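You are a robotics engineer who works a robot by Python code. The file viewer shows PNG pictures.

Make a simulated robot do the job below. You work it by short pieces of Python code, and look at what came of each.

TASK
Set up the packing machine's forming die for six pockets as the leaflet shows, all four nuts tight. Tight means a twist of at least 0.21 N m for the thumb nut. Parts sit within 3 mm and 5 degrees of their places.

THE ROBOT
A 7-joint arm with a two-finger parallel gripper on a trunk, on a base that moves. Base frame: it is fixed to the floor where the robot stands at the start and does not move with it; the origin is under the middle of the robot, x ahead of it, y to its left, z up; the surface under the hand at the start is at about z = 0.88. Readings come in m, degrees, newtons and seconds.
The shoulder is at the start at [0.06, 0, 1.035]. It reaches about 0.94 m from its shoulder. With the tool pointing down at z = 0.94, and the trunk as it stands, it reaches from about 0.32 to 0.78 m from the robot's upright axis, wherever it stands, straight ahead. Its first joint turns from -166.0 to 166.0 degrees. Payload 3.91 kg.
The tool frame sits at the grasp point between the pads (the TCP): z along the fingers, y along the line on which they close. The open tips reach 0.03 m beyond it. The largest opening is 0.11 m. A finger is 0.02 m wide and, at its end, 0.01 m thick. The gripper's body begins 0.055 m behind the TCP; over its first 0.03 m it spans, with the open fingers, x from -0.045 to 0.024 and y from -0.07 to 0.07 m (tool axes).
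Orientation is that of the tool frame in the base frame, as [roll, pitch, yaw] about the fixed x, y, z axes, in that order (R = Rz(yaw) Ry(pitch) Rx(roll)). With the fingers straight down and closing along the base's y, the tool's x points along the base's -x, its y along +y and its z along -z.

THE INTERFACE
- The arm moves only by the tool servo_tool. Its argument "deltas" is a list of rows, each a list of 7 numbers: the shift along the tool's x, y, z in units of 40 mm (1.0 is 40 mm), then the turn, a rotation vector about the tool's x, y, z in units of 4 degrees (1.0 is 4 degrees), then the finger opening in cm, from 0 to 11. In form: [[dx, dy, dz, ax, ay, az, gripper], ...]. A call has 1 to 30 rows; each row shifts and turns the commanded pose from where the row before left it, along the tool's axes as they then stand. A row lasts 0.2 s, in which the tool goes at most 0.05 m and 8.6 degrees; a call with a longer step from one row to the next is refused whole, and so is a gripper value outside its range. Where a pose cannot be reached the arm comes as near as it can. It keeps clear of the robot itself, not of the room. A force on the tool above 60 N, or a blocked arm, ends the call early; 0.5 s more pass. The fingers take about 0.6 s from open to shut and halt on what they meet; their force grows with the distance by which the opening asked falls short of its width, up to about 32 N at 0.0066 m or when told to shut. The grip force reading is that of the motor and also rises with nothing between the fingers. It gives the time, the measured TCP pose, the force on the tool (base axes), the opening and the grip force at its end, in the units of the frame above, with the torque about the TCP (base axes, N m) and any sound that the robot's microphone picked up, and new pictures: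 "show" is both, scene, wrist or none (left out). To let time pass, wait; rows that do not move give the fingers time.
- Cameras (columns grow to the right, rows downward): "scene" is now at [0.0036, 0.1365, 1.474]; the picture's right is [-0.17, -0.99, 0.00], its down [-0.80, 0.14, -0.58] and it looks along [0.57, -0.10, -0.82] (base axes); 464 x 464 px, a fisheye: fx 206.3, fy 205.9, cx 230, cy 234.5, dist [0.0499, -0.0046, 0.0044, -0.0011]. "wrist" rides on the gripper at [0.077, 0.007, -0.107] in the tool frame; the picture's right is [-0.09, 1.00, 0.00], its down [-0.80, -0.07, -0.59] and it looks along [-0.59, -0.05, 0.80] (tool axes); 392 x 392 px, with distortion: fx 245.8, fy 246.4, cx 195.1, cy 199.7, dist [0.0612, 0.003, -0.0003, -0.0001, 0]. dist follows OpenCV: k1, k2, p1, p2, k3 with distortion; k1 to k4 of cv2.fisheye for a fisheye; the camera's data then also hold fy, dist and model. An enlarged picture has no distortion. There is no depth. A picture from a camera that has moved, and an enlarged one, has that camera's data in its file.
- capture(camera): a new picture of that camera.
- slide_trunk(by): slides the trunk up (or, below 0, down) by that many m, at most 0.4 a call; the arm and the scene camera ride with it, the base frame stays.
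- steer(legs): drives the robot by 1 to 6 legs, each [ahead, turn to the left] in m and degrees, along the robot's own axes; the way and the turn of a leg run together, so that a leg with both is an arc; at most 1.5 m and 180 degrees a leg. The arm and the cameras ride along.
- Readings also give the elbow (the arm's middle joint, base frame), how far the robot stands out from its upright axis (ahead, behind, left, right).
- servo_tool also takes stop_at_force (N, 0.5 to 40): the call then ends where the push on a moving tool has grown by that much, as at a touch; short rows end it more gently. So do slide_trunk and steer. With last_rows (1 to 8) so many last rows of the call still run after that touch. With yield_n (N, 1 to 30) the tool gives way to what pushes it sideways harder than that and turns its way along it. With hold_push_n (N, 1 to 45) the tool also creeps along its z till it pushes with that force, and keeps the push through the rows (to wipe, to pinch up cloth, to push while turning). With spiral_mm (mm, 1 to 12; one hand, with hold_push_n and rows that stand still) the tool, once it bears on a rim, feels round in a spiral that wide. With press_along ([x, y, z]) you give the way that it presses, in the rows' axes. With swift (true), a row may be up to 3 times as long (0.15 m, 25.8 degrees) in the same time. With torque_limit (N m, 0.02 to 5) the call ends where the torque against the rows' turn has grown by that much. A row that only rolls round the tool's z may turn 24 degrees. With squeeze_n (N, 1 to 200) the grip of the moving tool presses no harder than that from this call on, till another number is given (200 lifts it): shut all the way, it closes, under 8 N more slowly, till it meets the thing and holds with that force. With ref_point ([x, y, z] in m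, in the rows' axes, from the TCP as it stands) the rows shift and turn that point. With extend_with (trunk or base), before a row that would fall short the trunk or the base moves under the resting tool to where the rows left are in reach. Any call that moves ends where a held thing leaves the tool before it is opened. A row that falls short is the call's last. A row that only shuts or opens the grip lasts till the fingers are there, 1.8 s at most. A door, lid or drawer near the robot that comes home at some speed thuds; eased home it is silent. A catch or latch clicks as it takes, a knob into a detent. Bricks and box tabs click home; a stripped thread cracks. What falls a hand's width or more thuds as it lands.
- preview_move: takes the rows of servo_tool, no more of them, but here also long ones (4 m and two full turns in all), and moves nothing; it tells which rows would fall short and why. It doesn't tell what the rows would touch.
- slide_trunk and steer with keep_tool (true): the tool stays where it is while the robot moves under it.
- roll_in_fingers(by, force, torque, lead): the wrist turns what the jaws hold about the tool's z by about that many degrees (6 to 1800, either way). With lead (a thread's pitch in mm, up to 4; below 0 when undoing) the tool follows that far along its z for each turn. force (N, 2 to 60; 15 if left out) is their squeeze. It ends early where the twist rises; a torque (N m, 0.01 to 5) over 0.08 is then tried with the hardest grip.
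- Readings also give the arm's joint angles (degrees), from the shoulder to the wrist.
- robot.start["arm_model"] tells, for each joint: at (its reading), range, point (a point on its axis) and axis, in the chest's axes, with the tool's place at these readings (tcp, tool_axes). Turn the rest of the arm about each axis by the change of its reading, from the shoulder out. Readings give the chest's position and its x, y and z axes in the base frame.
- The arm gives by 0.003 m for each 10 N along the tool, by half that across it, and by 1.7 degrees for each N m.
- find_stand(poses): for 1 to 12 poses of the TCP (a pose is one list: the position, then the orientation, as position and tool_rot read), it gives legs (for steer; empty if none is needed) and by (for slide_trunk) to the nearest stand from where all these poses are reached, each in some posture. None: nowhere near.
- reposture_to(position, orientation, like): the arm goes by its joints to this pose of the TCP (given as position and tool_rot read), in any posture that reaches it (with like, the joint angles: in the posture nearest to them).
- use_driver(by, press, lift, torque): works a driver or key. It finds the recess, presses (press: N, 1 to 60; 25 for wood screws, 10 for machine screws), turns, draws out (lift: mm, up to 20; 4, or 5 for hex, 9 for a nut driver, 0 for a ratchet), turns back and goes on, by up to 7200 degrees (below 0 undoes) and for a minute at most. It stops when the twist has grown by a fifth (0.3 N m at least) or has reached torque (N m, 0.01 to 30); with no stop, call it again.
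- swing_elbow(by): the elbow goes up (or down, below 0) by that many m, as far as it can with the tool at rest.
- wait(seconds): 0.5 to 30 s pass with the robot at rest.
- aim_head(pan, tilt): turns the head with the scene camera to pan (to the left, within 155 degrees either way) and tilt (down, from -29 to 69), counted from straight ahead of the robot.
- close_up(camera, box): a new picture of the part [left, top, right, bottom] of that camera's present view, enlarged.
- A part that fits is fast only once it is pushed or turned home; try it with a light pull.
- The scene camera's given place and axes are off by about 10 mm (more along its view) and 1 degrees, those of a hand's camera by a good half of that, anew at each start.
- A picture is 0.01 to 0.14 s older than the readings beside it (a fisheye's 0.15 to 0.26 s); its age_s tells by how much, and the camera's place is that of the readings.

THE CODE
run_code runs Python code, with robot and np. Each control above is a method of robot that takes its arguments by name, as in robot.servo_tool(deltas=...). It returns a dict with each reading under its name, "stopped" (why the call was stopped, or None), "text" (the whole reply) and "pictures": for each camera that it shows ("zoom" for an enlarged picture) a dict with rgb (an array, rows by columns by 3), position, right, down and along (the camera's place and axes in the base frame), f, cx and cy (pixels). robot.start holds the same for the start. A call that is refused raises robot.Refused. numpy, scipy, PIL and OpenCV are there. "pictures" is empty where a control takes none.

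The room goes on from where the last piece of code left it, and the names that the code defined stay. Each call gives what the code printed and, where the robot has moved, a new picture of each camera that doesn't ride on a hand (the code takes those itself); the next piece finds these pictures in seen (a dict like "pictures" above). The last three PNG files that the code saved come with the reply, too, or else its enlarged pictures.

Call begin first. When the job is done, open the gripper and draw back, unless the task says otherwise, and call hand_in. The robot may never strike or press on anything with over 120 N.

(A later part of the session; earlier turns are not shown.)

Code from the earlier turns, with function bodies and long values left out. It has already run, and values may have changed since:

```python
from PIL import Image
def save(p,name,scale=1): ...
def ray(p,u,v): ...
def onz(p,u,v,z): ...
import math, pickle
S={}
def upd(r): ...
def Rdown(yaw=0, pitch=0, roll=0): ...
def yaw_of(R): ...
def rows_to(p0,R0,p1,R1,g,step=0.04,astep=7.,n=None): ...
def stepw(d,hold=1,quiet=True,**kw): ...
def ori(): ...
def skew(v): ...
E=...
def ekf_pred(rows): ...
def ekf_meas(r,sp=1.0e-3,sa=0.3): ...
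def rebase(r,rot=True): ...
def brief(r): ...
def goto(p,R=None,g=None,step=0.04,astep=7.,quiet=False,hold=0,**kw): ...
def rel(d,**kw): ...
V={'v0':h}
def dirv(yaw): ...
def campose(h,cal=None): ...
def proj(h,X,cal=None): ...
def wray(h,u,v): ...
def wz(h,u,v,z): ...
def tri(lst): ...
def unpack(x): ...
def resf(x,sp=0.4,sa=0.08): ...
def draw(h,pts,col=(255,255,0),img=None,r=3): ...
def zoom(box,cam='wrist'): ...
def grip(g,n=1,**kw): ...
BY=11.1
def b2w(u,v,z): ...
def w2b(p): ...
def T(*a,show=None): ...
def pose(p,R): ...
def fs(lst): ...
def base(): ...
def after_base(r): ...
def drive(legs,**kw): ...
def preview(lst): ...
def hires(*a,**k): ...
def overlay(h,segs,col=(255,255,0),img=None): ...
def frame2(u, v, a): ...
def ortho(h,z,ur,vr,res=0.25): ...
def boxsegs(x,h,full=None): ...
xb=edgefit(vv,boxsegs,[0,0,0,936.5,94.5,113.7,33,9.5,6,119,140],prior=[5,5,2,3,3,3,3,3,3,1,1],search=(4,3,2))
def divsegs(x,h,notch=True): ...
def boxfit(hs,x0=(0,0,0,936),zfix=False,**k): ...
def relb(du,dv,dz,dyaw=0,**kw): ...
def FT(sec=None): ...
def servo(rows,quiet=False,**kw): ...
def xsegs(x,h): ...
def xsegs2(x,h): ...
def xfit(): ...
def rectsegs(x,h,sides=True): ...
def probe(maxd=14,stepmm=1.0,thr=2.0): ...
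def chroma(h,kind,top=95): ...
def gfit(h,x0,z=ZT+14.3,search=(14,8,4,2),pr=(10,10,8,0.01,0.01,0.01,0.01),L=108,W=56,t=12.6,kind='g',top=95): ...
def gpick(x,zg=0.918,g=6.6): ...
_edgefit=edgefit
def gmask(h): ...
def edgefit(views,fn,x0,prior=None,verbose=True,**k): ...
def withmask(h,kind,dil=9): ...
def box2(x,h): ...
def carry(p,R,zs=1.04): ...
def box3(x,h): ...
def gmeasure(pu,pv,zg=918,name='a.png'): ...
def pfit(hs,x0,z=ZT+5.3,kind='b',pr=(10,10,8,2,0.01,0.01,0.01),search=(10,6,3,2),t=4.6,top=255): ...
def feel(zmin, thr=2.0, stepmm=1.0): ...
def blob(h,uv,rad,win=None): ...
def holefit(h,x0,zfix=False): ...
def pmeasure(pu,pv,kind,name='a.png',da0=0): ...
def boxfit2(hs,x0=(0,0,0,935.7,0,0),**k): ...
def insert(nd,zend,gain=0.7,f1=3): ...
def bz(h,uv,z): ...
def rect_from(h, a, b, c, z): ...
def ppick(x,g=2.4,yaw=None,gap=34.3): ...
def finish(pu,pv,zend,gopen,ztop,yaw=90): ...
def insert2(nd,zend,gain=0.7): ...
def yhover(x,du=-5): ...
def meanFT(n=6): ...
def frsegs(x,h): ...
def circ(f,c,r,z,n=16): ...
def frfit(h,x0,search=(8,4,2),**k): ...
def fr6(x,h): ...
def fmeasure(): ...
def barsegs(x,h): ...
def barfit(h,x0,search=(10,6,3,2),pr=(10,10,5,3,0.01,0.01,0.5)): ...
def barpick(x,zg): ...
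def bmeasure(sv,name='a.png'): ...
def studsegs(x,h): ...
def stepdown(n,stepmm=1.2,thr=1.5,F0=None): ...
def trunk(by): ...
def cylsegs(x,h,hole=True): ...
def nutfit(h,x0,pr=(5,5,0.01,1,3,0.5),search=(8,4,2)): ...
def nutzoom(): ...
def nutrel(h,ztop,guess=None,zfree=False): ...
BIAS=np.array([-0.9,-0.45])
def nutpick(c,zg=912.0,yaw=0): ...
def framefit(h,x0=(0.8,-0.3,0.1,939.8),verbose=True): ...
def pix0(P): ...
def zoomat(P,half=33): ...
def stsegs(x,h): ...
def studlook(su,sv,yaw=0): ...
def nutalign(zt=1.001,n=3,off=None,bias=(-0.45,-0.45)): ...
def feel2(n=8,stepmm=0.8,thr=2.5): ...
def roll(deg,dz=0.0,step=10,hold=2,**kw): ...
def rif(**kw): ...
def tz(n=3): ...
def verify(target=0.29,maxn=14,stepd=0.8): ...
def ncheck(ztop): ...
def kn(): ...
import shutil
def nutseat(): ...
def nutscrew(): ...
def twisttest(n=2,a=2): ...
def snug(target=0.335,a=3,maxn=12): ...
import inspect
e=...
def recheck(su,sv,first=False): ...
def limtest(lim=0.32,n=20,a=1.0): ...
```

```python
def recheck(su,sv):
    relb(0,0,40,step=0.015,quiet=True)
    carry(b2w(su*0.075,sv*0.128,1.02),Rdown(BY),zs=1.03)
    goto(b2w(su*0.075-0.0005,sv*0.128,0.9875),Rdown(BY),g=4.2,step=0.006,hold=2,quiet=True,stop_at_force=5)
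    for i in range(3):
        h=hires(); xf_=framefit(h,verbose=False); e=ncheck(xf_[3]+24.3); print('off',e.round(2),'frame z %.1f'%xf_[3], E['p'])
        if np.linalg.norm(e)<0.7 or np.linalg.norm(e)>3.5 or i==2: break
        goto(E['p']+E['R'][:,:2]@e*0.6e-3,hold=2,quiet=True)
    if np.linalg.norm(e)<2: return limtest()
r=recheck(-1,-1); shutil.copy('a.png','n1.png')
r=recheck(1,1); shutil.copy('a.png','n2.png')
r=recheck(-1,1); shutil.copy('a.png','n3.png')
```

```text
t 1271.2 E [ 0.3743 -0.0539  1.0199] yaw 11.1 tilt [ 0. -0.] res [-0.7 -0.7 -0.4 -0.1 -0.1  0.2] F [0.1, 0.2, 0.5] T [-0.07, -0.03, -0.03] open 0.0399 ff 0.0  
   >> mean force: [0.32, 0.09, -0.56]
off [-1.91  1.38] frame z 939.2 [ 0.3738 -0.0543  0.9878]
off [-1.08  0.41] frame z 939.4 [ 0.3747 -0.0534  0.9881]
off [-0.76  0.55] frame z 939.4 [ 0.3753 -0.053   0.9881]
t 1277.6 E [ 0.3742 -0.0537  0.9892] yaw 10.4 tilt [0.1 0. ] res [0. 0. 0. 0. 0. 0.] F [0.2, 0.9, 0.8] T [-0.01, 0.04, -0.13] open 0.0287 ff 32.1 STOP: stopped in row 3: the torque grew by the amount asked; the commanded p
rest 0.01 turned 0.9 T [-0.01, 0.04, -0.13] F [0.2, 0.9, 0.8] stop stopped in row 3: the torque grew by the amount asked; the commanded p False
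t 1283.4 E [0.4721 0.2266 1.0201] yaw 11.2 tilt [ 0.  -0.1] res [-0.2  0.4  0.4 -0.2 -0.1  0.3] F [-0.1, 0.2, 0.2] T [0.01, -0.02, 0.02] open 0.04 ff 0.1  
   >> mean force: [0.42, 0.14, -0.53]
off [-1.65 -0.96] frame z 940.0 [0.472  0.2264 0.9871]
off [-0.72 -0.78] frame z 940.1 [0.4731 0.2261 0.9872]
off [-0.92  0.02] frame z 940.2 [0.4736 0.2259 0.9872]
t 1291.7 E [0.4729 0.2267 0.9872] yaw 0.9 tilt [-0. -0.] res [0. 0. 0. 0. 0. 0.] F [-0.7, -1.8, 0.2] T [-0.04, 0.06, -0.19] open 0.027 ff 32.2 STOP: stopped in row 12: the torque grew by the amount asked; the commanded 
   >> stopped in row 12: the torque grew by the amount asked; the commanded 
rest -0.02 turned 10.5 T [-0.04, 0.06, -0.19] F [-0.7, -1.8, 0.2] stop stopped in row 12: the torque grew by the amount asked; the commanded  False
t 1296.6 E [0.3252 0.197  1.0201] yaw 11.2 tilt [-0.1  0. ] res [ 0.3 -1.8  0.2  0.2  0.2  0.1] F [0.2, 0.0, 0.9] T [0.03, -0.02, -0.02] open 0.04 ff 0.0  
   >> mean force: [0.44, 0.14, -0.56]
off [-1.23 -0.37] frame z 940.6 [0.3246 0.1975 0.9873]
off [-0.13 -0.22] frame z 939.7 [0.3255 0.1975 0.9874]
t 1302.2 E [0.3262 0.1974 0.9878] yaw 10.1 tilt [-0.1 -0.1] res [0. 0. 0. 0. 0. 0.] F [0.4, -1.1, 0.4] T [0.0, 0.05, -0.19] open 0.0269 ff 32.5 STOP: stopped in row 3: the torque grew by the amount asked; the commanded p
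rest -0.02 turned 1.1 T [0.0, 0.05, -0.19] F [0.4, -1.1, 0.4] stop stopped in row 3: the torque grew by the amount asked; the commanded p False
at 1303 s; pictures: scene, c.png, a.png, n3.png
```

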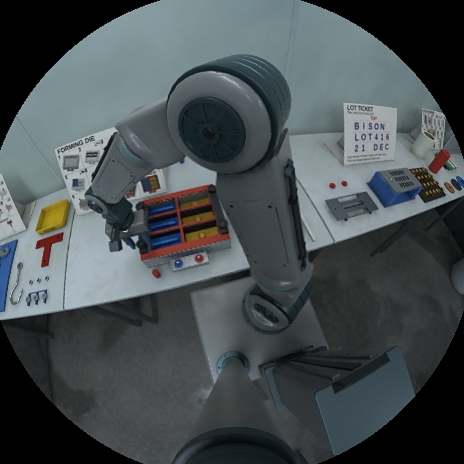

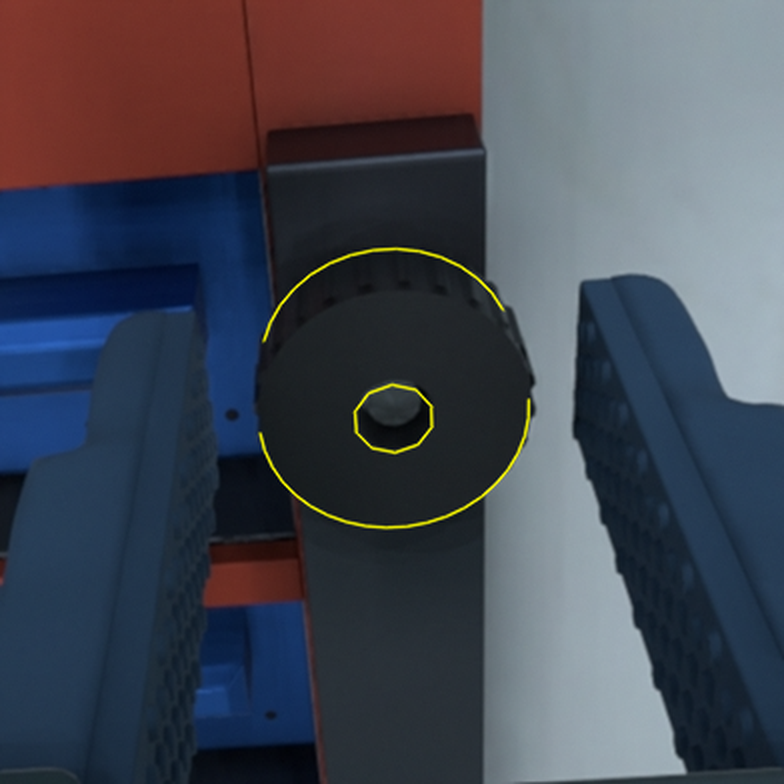

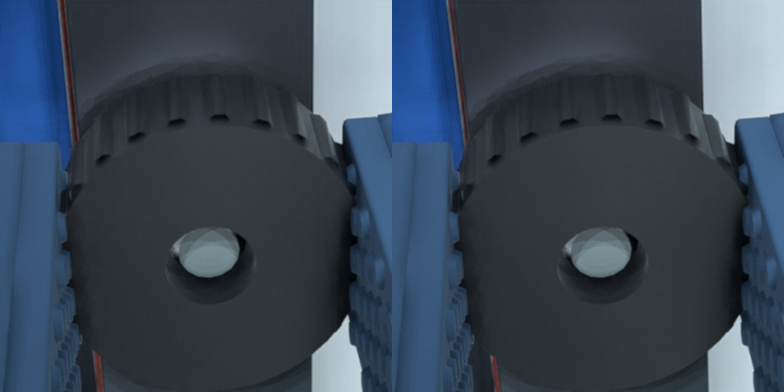

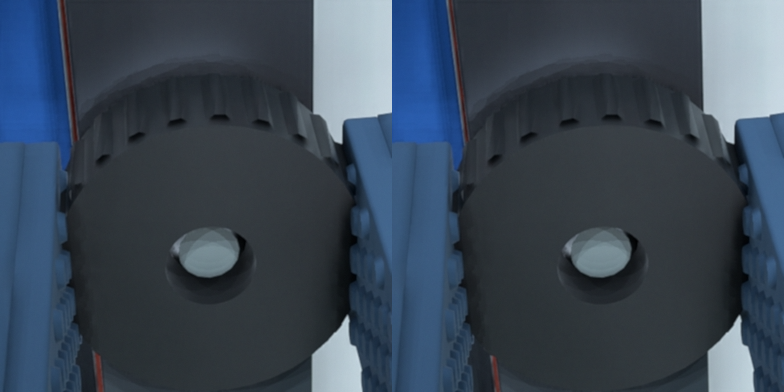

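```python
r=recheck(1,1); shutil.copy('a.png','n4.png'); Image.open('n2.png').save('b.png')
```

```text
t 1306.9 E [0.4725 0.2262 1.0202] yaw 11.1 tilt [-0. -0.] res [ 0.6 -0.8  0.9 -0.   0.1  0. ] F [-0.2, -0.5, -0.4] T [-0.02, 0.0, -0.01] open 0.0401 ff 0.0  
   >> mean force: [0.26, 0.05, -0.15]
off [-1.94 -1.68] frame z 940.8 [0.4717 0.2266 0.9873]
off [-0.59 -0.34] frame z 940.7 [0.4731 0.2259 0.9869]
t 1314.7 E [0.473  0.2267 0.9859] yaw 0.5 tilt [0.2 0. ] res [0. 0. 0. 0. 0. 0.] F [-0.1, -2.1, 0.0] T [0.06, -0.03, -0.11] open 0.0271 ff 32.3 STOP: stopped in row 13: the torque grew by the amount asked; the commanded 
   >> stopped in row 13: the torque grew by the amount asked; the commanded 
rest -0.02 turned 10.7 T [0.06, -0.03, -0.11] F [-0.1, -2.1, 0.0] stop stopped in row 13: the torque grew by the amount asked; the commanded  False
at 1316 s; pictures: scene, a.png, n4.png, b.png
```

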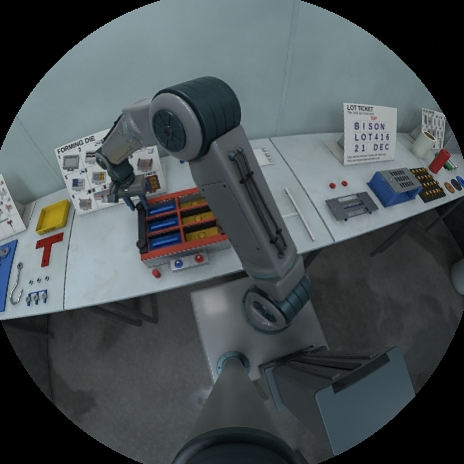

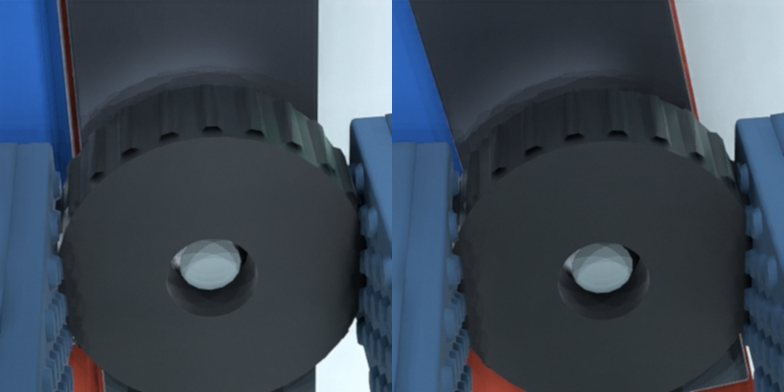

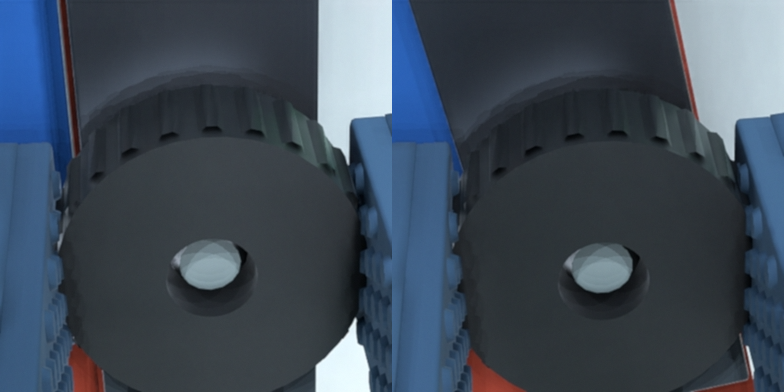

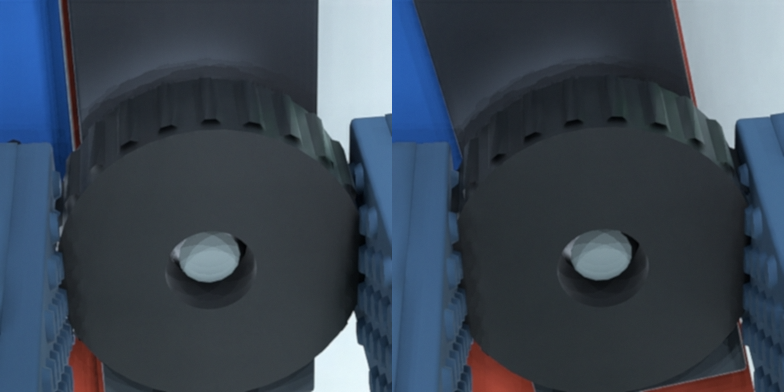

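```python
relb(0,0,40,step=0.015,quiet=True)
carry(b2w(-0.135,0.111,1.01),Rdown(BY),zs=1.03)
h1=hires(); save(h1,'a.png'); print(S['r']['joint angles'])
```

```text
t 1320.1 E [0.2696 0.169  1.0103] yaw 11.2 tilt [0. 0.] res [ 0.4 -1.1  1.   0.  -0.1  0.3] F [-0.1, -0.3, -0.2] T [0.03, 0.03, 0.0] open 0.0398 ff 0.0  
   >> mean force: [0.02, 0.43, 0.08]
[-37.6, 5.6, 20.7, 124.3, -2.7, 50.5, 59.7]
at 1320 s; pictures: scene, a.png
```

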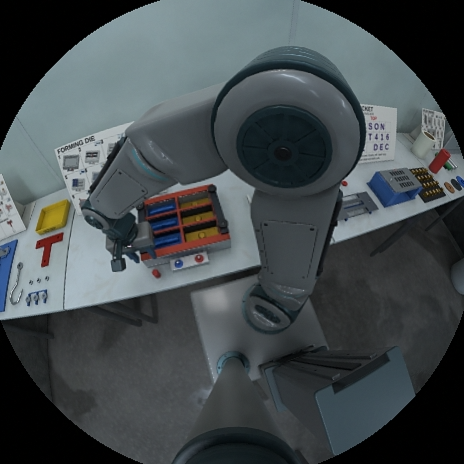

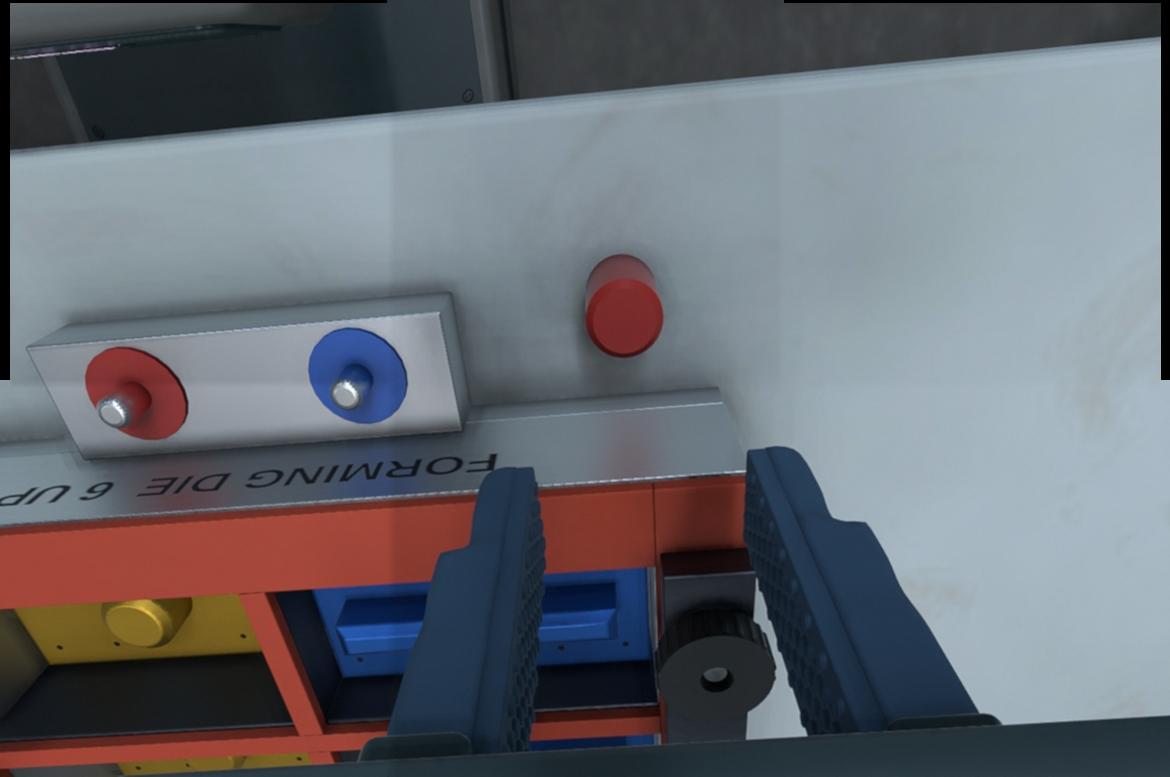

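```python
PC=b2w(-0.153,0.111,0.895); PB=b2w(-0.139,0.033,0.908); PR=b2w(-0.139,-0.033,0.908)
V['c1']=[zoomat(P) for P in (PC,PB,PR)]
goto(b2w(-0.139,0.040,0.985),Rdown(BY),step=0.015,hold=3)
print(S['r']['joint angles'])
V['c2']=[zoomat(P) for P in (PC,PB,PR)]
h2=hires(); save(h2,'b.png')
Image.fromarray(np.vstack([np.hstack([h['rgb'] for h in V['c1']]),np.hstack([h['rgb'] for h in V['c2']])])).save('a.png')
```

```text
t 1322.0 E [0.2791 0.0991 0.9848] yaw 11.1 tilt [-0. -0.] res [-0.6  0.9 -0.8  0.  -0.1  0.3] F [0.1, -0.3, 0.6] T [-0.03, -0.02, 0.01] open 0.0398 ff 0.1  
   >> mean force: [-0.28, -0.23, -0.34]
[-33.2, -0.2, 17.5, 136.2, -0.1, 44.1, 50.5]
Traceback (most recent call last):
  File "code139", line 7, in <module>
    Image.fromarray(np.vstack([np.hstack([h['rgb'] for h in V['c1']]),np.hstack([h['rgb'] for h in V['c2']])])).save('a.png')
                               ~~~~~~~~~^^^^^^^^^^^^^^^^^^^^^^^^^^^^^
ValueError: all the input array dimensions except for the concatenation axis must match exactly, but along dimension 0, the array at index 0 has size 392 and the array at index 2 has size 391
at 1322 s; pictures: scene, b.png
```

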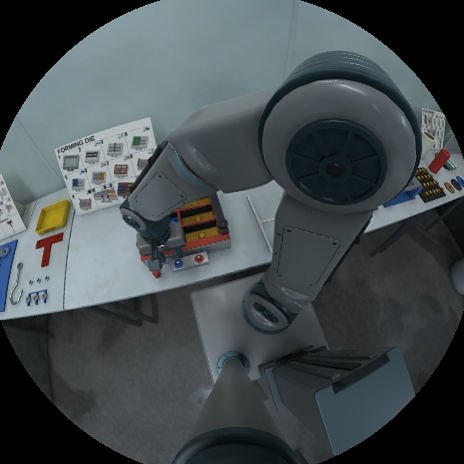

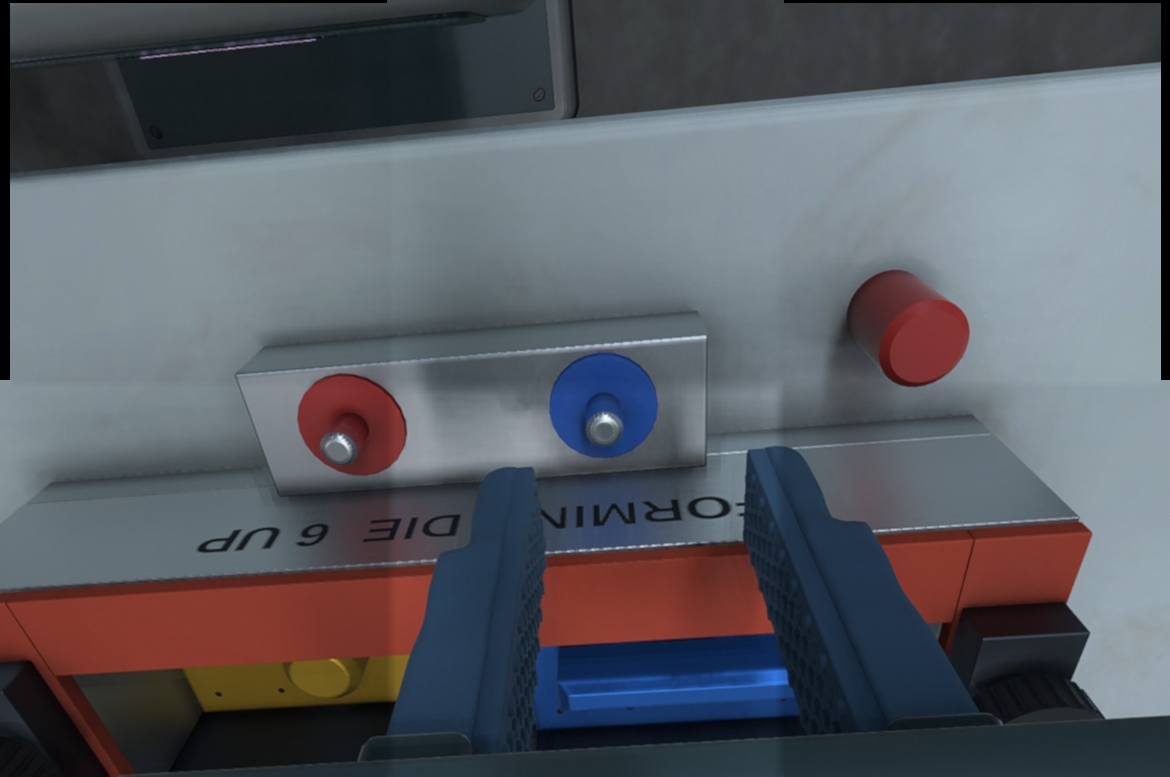

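```python
def rs(a): return np.array(Image.fromarray(a).resize((392,392)))
for k in ('c1','c2'):
    for h in V[k]: h['open']=0.2
xc=edgefit([V['c1'][0],V['c2'][0]],lambda x,h:cylsegs(x,h,hole=False),[-153,111,900,10,23.5,4],prior=(5,5,5,1,4,0.01),search=(24,14,8,4,2),sp=3)
def dsegs(x,h):
    f=frame2(x[0],x[1],0); P=[f(x[3]*math.cos(t),x[3]*math.sin(t),x[2]) for t in np.linspace(0,2*math.pi,33)]; return list(zip(P[:-1],P[1:]))
res=[xc]; ov=[[overlay(V[k][0],cylsegs(xc,V[k][0],hole=False))] for k in ('c1','c2')]
print(T(h1,(346,393),h2,(604,429))); print(T(h1,(114,412),h2,(338,447))); print(T(h1,(357,376),h2,(604,405))); print(T(h1,(137,393),h2,(352,425)))
Image.fromarray(np.vstack([np.hstack([rs(ov[i][0])]+[rs(h['rgb']) for h in V[k][1:]]) for i,k in enumerate(('c1','c2'))])).save('a.png')
```

```text
fit [-149.52  110.37  905.89   10.43   27.96] n 112 mad 0.20
[0.2816 0.0923 0.9125]
[0.2951 0.0261 0.9102]
[0.2809 0.0924 0.9003]
[0.2947 0.0265 0.8973]
at 1322 s; pictures: a.png
```

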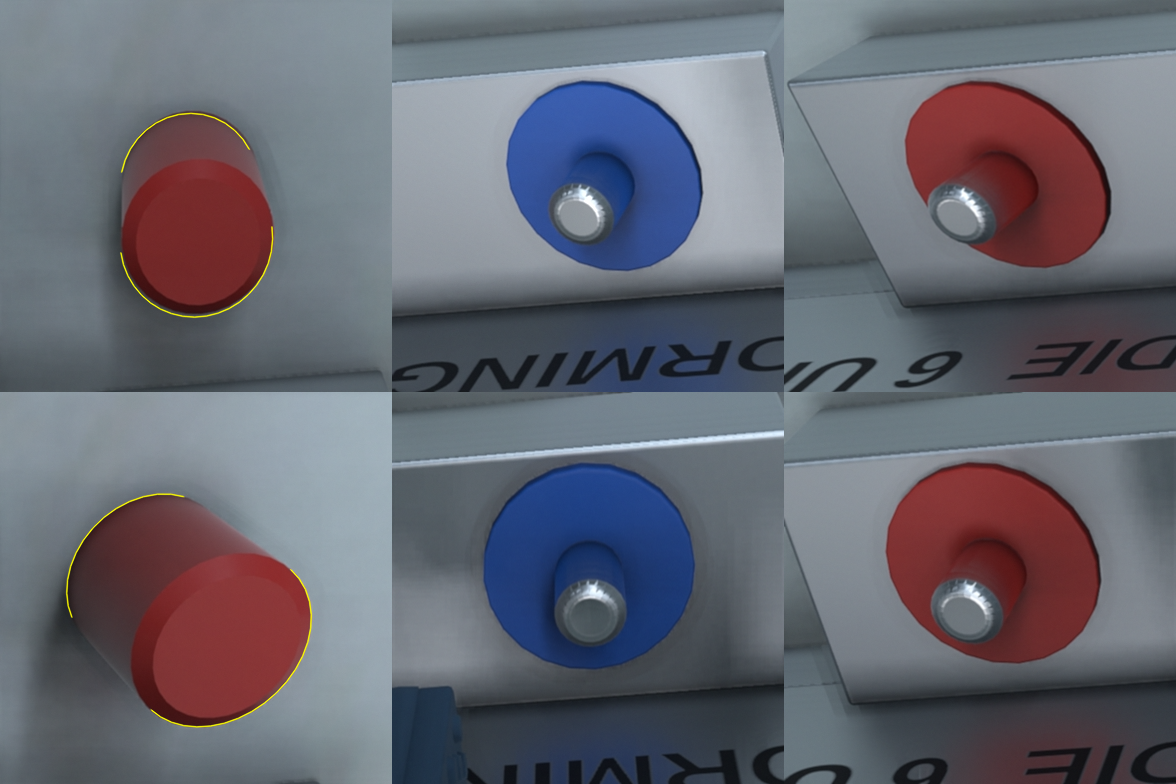

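```python
NP={}
ov=[]
for i,(nm,v0) in enumerate((('b',33),('r',-33))):
    hs=[V['c1'][i+1],V['c2'][i+1]]
    xd=edgefit(hs,dsegs,[-138.5,v0,899,12],prior=(5,5,5,2),search=(24,14,8,4,2),sp=3)
    xt=edgefit(hs,stsegs,[xd[0],xd[1],912.5,2.1,3.9],prior=(3,3,4,0.5,0.5),search=(10,6,3),sp=2)
    NP[nm]=(xd,xt); ov.append(np.hstack([rs(overlay(h,dsegs(xd,h)+stsegs(xt,h))) for h in hs]))
Image.fromarray(np.vstack(ov)).save('a.png')
print(preview([(b2w(-0.139,-0.033,0.99),Rdown(BY)),(b2w(-0.139,-0.033,0.96),Rdown(BY)),(b2w(-0.139,-0.033,0.93),Rdown(BY)),(b2w(-0.139,0.033,0.93),Rdown(BY)),(b2w(-0.150,0.11,0.915),Rdown(BY))]))
```

```text
fit [-137.7    33.15  899.04   14.25] n 219 mad 0.66
fit [-137.03   33.08  913.04    2.67    3.72] n 84 mad 0.72
fit [-137.15  -34.2   897.06   14.59] n 218 mad 0.87
fit [-135.99  -35.39  910.2     3.14    3.77] n 117 mad 0.64
would fall short: row 6 (row 6: joint 4 at its end (1 is at the shoulder); short by 0.016 m and 0.0 degrees; another posture of the arm reaches the last pose; with extend_with the robot looks for a place from which the rows are in reach)
{'stopped': None, 'text': 'would fall short: row 6 (row 6: joint 4 at its end (1 is at the shoulder); short by 0.016 m and 0.0 degrees; another posture of the arm reaches the last pose; with extend_with the robot looks for a place from which the rows are in reach)', 'would fall short': 'row 6 (row 6: joint 4 at its end (1 is at the shoulder); short by 0.016 m and 0.0 degrees; another posture of the arm reaches the last pose; with extend_with the robot looks for a place from which the rows are in reach)', 'pictures': {}}
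at 1322 s; pictures: scene, a.png
```

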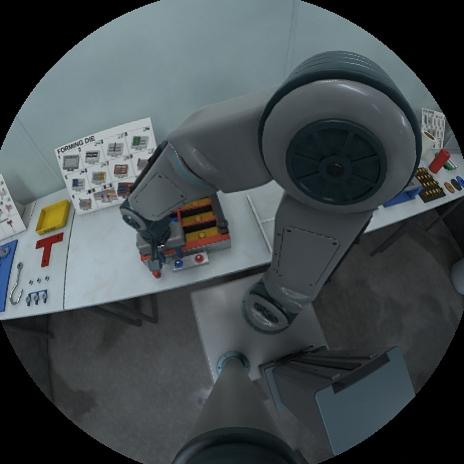

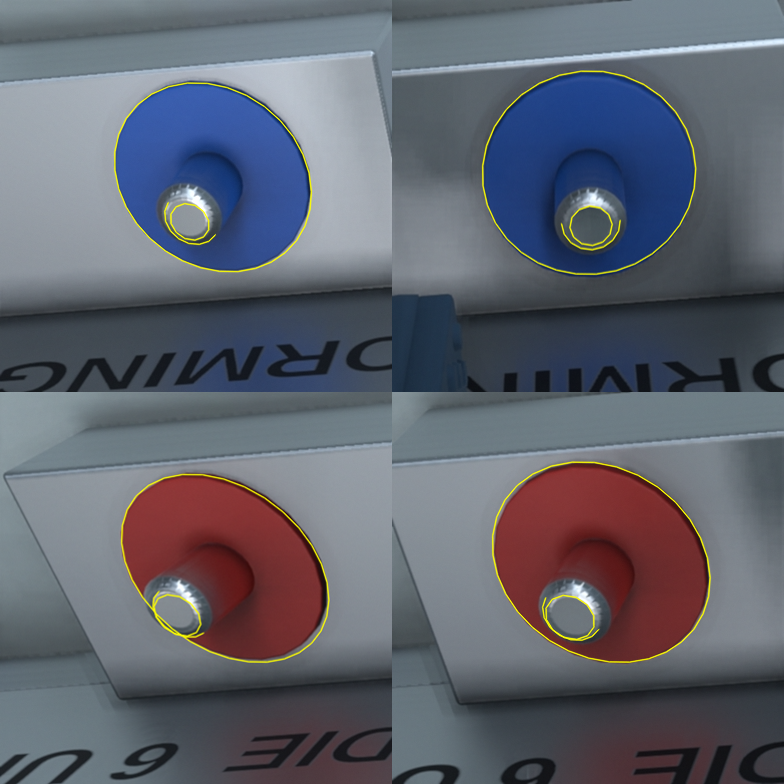

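```python
relb(0,0,45,step=0.015,quiet=True)
trunk(0.09)
print(E['p'])
print(preview([(b2w(0.0,-0.06,1.08),Rdown(BY+45)),(b2w(0.2,-0.08,1.04),Rdown(BY+90)),(b2w(0.355,-0.06,0.99),Rdown(BY+90)),(b2w(0.365,-0.041,0.915),Rdown(BY+90))])['text'])
```

```text
chest [0.0733, -0.1817, 1.1239]
t 1324.7 E [0.2789 0.0992 1.1184] yaw 11.0 tilt [-0.  -0.1] res [-0.9  1.4 -0.3 -0.1  0.   0.1] F [0.1, 0.5, 0.5] T [0.03, 0.02, 0.0] open 0.0398 ff 0.1  
[0.2789 0.0992 1.1184]
every row is in reach
every row is in reach
at 1325 s; pictures: scene
```

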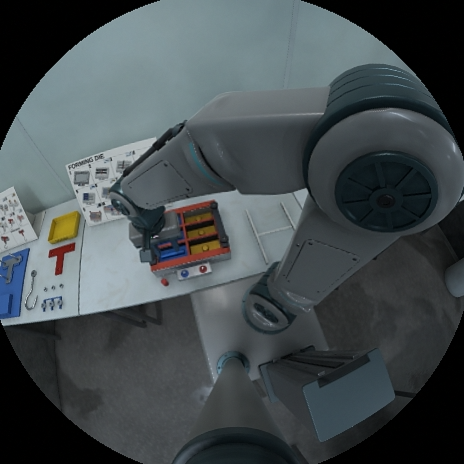

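```python
goto(b2w(0.0,-0.06,1.08),Rdown(BY+45),step=0.03,astep=6,quiet=True)
goto(b2w(0.2,-0.08,1.04),Rdown(BY+90),step=0.03,astep=6,hold=2)
h0=hires(); save(h0,'b.png')
goto(b2w(0.33,-0.07,0.99),Rdown(BY+90),step=0.02,hold=3,stop_at_force=6)
h1=hires(); save(h1,'a.png'); print(S['r']['joint angles'])
```

```text
t 1328.9 E [0.6351 0.0464 1.0405] yaw 101.1 tilt [0.  0.1] res [ 0.1  0.1  0.9 -0.4 -0.2  0. ] F [-0.4, -0.8, -0.5] T [-0.01, -0.03, 0.01] open 0.0398 ff 0.1  
   >> mean force: [0.76, 0.01, 0.26]
t 1335.3 E [0.7606 0.0815 0.9895] yaw 101.1 tilt [-0. -0.] res [-0.2  0.9 -1.2 -0.4 -0.3 -0.1] F [-0.8, 0.0, -0.3] T [0.02, 0.02, -0.01] open 0.0398 ff 0.1  
   >> mean force: [-0.37, -0.01, -0.17]
[-7.7, 57.0, 7.3, 56.6, -7.0, 66.6, -75.5]
at 1335 s; pictures: scene, b.png, a.png
```

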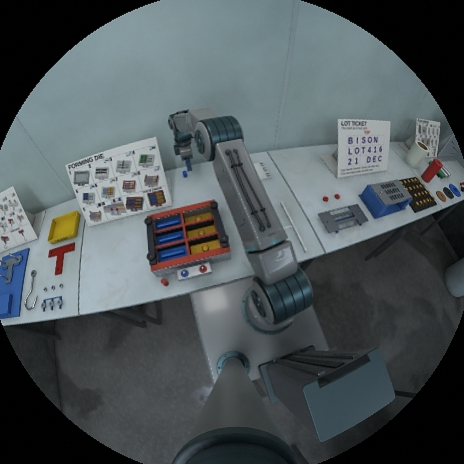

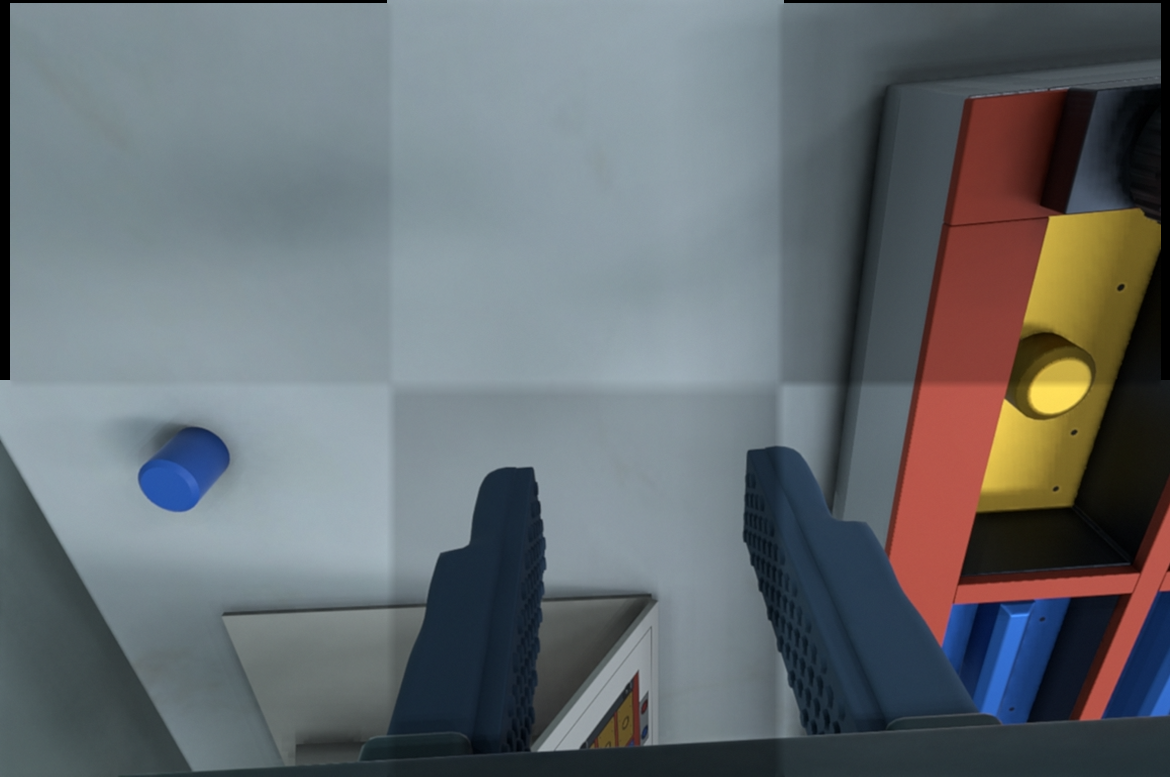

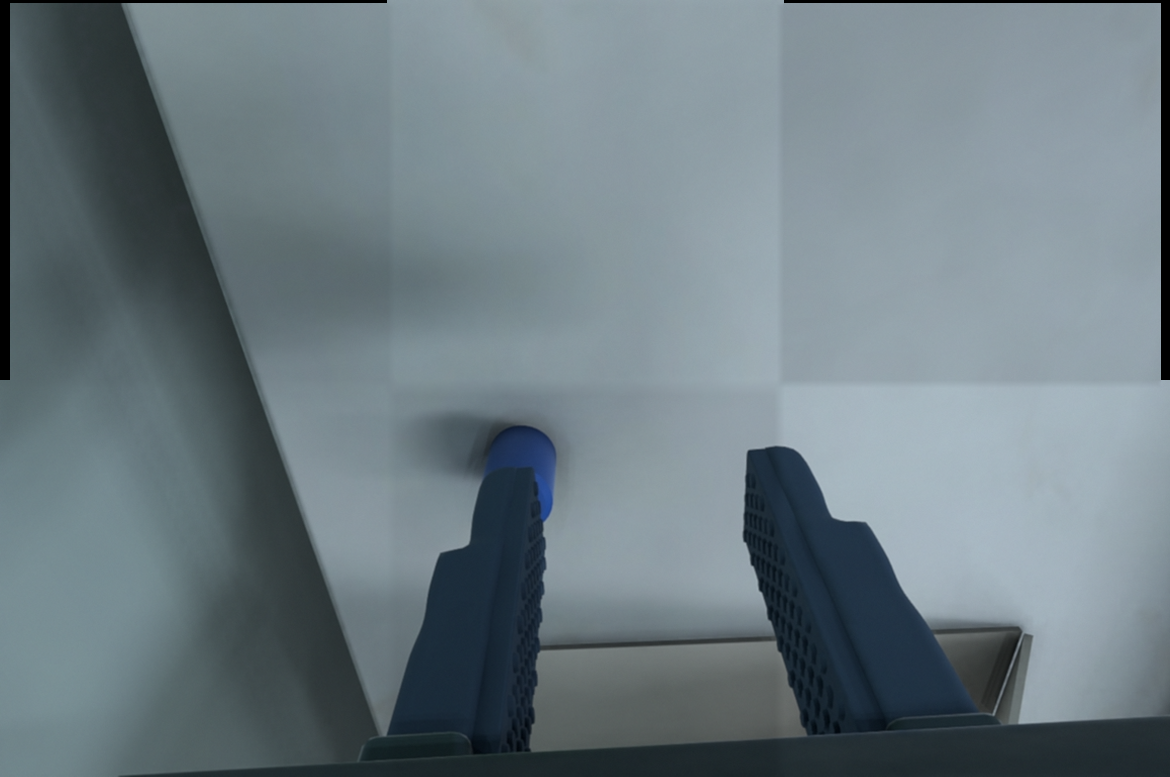

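```python
print(bz(h1,(521,462),876.5), 'leaflet', bz(h1,(1018,628),876.5), bz(h1,(545,647),876.5),'wall',bz(h1,(300,520),876.5))
goto(b2w(0.365,-0.043,0.958),Rdown(BY+90),g=4.0,step=0.01,hold=3,stop_at_force=5)
h=nutzoom()
capsegs=lambda x,h:cylsegs(x,h,hole=False)
xb=edgefit([h],capsegs,[365,-41,905.5,10.4,28,4],prior=(6,6,0.01,0.5,3,0.01),search=(30,18,8,4,2),sp=3)
Image.fromarray(overlay(h,capsegs(xb,h))).resize((784,784),Image.LANCZOS).save('a.png'); print(S['r']['joint angles'])
```

```text
[364.251  -40.8315 876.5   ] leaflet [192.5089  40.7087 876.5   ] [365.486   35.3146 876.5   ] wall [439.6543 -26.0517 876.5   ]
t 1338.3 E [0.7898 0.1142 0.9586] yaw 101.1 tilt [0. 0.] res [-0.8 -0.6  2.1 -0.4 -0.3 -0.1] F [-0.6, 0.4, -0.4] T [0.0, 0.02, 0.03] open 0.0398 ff 0.0  
   >> mean force: [0.29, 0.07, 0.26]
Traceback (most recent call last):
  File "code144", line 5, in <module>
    xb=edgefit([h],capsegs,[365,-41,905.5,10.4,28,4],prior=(6,6,0.01,0.5,3,0.01),search=(30,18,8,4,2),sp=3)
  File "code50", line 10, in edgefit
    y=_edgefit(views,lambda y,h:fn(full(y),h),x0[fr],prior=pr[fr],verbose=verbose,**k); return full(y)
  File "code23", line 58, in edgefit
    so=least_squares(rf,x,loss='soft_l1',f_scale=0.5,diff_step=None,x_scale=1.0); x=so.x
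  File "code23", line 52, in rf
    k=M[:,0]==vi
      ~^^^^^
IndexError: too many indices for array: array is 1-dimensional, but 2 were indexed
at 1338 s; pictures: scene, 1988_zoom.png
```

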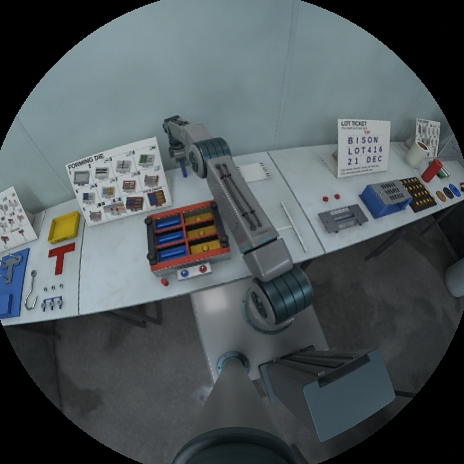

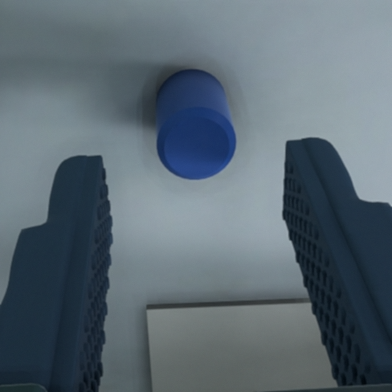

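```python
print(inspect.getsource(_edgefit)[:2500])
h['open']=0.2
xb=edgefit([h],capsegs,[365,-41,905.5,10.4,28,4],prior=(6,6,0.01,0.5,3,0.01),search=(14,8,4,2),sp=2)
Image.fromarray(overlay(h,capsegs(xb,h))).resize((784,784),Image.LANCZOS).save('a.png'); print(S['r']['joint angles'])
```

```text
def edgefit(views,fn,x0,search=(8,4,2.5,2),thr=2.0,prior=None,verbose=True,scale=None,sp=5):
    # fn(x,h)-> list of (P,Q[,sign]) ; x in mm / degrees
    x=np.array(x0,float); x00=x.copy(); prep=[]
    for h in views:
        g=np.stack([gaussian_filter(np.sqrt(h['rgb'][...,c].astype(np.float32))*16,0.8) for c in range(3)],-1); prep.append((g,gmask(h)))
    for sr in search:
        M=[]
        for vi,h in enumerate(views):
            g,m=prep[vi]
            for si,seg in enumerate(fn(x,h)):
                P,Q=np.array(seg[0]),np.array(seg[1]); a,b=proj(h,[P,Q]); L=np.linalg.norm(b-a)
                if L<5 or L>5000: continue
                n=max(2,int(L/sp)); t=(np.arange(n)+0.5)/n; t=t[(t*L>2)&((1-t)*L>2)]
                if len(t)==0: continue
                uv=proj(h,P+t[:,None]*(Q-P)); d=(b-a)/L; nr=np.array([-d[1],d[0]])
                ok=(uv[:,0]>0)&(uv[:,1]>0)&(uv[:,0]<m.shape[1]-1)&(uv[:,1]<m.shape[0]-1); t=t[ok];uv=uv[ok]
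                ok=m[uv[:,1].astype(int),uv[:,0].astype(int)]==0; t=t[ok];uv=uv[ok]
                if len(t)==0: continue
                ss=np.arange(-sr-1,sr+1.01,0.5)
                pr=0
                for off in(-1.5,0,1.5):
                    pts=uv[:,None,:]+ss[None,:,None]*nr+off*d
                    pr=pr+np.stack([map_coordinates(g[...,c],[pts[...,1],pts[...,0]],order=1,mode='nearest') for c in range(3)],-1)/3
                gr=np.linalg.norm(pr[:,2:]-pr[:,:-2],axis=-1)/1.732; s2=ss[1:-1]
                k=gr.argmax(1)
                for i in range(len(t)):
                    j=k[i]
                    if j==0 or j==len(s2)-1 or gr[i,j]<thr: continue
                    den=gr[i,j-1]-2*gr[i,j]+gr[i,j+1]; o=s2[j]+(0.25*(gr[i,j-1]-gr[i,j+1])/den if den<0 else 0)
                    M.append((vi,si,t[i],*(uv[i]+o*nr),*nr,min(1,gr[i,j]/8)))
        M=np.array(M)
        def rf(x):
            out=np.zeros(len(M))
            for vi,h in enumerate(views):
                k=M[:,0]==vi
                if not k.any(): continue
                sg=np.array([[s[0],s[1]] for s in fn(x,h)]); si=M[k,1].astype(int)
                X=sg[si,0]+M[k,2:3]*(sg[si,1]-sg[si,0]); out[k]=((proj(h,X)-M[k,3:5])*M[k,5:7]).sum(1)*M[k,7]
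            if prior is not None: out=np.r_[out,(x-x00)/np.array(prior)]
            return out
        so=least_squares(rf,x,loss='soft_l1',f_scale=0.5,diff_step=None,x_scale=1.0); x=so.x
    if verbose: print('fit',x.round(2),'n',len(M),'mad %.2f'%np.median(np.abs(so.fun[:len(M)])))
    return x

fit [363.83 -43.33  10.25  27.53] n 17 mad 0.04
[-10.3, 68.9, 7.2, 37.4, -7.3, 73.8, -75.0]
at 1338 s; pictures: a.png
```

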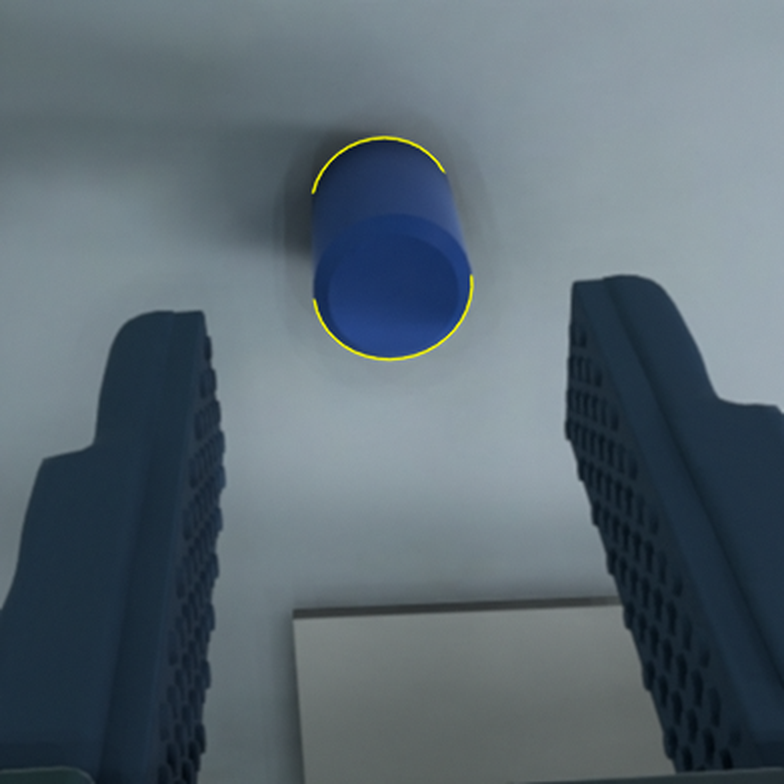

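```python
def capsegs(x,h):
    u,v,z,R,H=x[:5]; f=frame2(u,v,0); o=w2b(campose(h)[0])*1e3; a0=math.atan2(v-o[1],u-o[0])
    def arc(r,zz_,a,b,n):
        P=[f(r*math.cos(t),r*math.sin(t),zz_) for t in np.linspace(a,b,n+1)]; return list(zip(P[:-1],P[1:]))
    return arc(R,z,a0-1.1,a0+1.1,8)+arc(R,z-H,a0+math.pi-1.2,a0+math.pi+1.2,8)
def capzoom():
    h=hires(box=(160,125,270,235),nx=1,ny=1); h['open']=0.2; return h
def caprel(h,ztop,guess=None,H=27.6,pH=0.01):
    tb=w2b(h['tp'])*1e3; g=tb[:2] if guess is None else guess
    x=edgefit([h],capsegs,[g[0],g[1],ztop,10.3,H],prior=(5,5,0.01,0.2,pH),search=(18,10,5,2.5),sp=2,verbose=True)
    d=h['tR'].T@(b2w(x[0]*1e-3,x[1]*1e-3,x[2]*1e-3)-h['tp'])*1e3
    Image.fromarray(overlay(h,capsegs(x,h))).resize((784,784),Image.LANCZOS).save('b.png')
    return x,d
def cappos(c,yaw,zg=915.0):
    R=Rdown(BY+yaw)
    p=b2w(c[0]*1e-3,c[1]*1e-3,0.948)-R[:,:2]@BIAS*1e-3
    goto(p,R,g=3.8,step=0.01,quiet=True)
    r=relb(0,0,zg-E['p'][2]*1e3,step=0.005,stop_at_force=3,hold=2)
    for i in range(3):
        h=capzoom(); x,d=caprel(h,905.5); e=d[:2]-BIAS; print('off centre',e.round(2))
        if (abs(e[0])<0.4 and abs(e[1])<0.8) or i==2 or np.linalg.norm(e)>5: break
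        goto(E['p']+E['R'][:,:2]@e*0.7e-3,hold=2,quiet=True)
cappos(xb[:2],90); print(S['r']['joint angles'])
```

```text
t 1341.4 E [0.7883 0.1131 0.9149] yaw 101.1 tilt [-0. -0.] res [-0.3  0.3 -0.6 -0.1  0.1 -0.1] F [0.3, -0.7, 0.4] T [0.0, 0.0, 0.03] open 0.0386 ff 0.1  
   >> mean force: [-0.23, 0.23, -0.11]
fit [363.65 -43.24  10.42] n 99 mad 0.20
off centre [0.15 0.05]
[-10.1, 72.1, 7.3, 38.2, -7.4, 70.2, -75.1]
at 1341 s; pictures: scene, b.png
```

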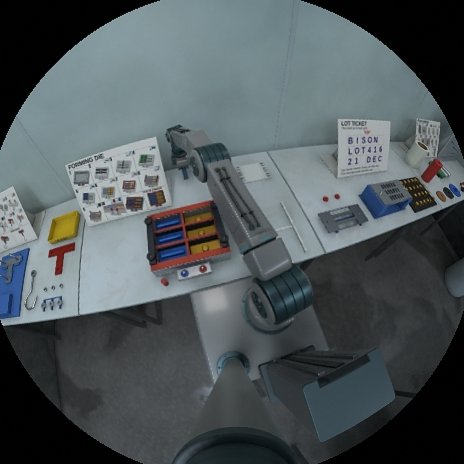

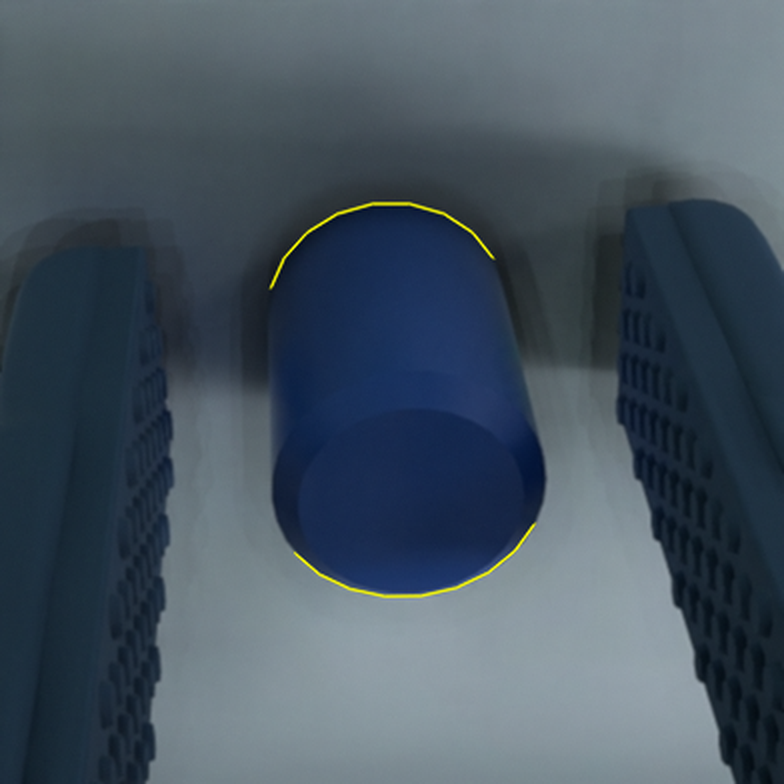

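```python
def capgrab():
    grip(2.6,1,quiet=True); grip(0,1,quiet=True); grip(0,2); S['zg']=E['p'][2]*1e3
    relb(0,0,20,step=0.005,hold=2)
    h=capzoom(); x,d=caprel(h,E['p'][2]*1e3-S['zg']+905.5,pH=2); S['nd']=d[:2]-BIAS; print('in hand',S['nd'].round(2),x.round(2))
capgrab()
```

```text
t 1343.1 E [0.7883 0.1132 0.9147] yaw 101.1 tilt [-0. -0.] res [ 0.   0.5 -0.7 -0.1  0.1 -0.1] F [0.2, -0.2, 0.0] T [0.0, -0.01, -0.03] open 0.0199 ff 32.2  
   >> mean force: [0.27, 0.0, -0.19]
t 1344.6 E [0.7883 0.1129 0.9349] yaw 101.1 tilt [-0.  0.] res [ 0.  -1.9  0.9 -0.2  0.2 -0.1] F [0.5, 1.0, -0.3] T [0.02, -0.01, -0.02] open 0.0199 ff 32.2  
   >> mean force: [0.08, 0.16, 0.09]
fit [363.69 -43.52  10.36  27.81] n 99 mad 0.10
in hand [ 0.26 -0.03] [363.69 -43.52 925.62  10.36  27.81]
at 1345 s; pictures: scene, b.png
```

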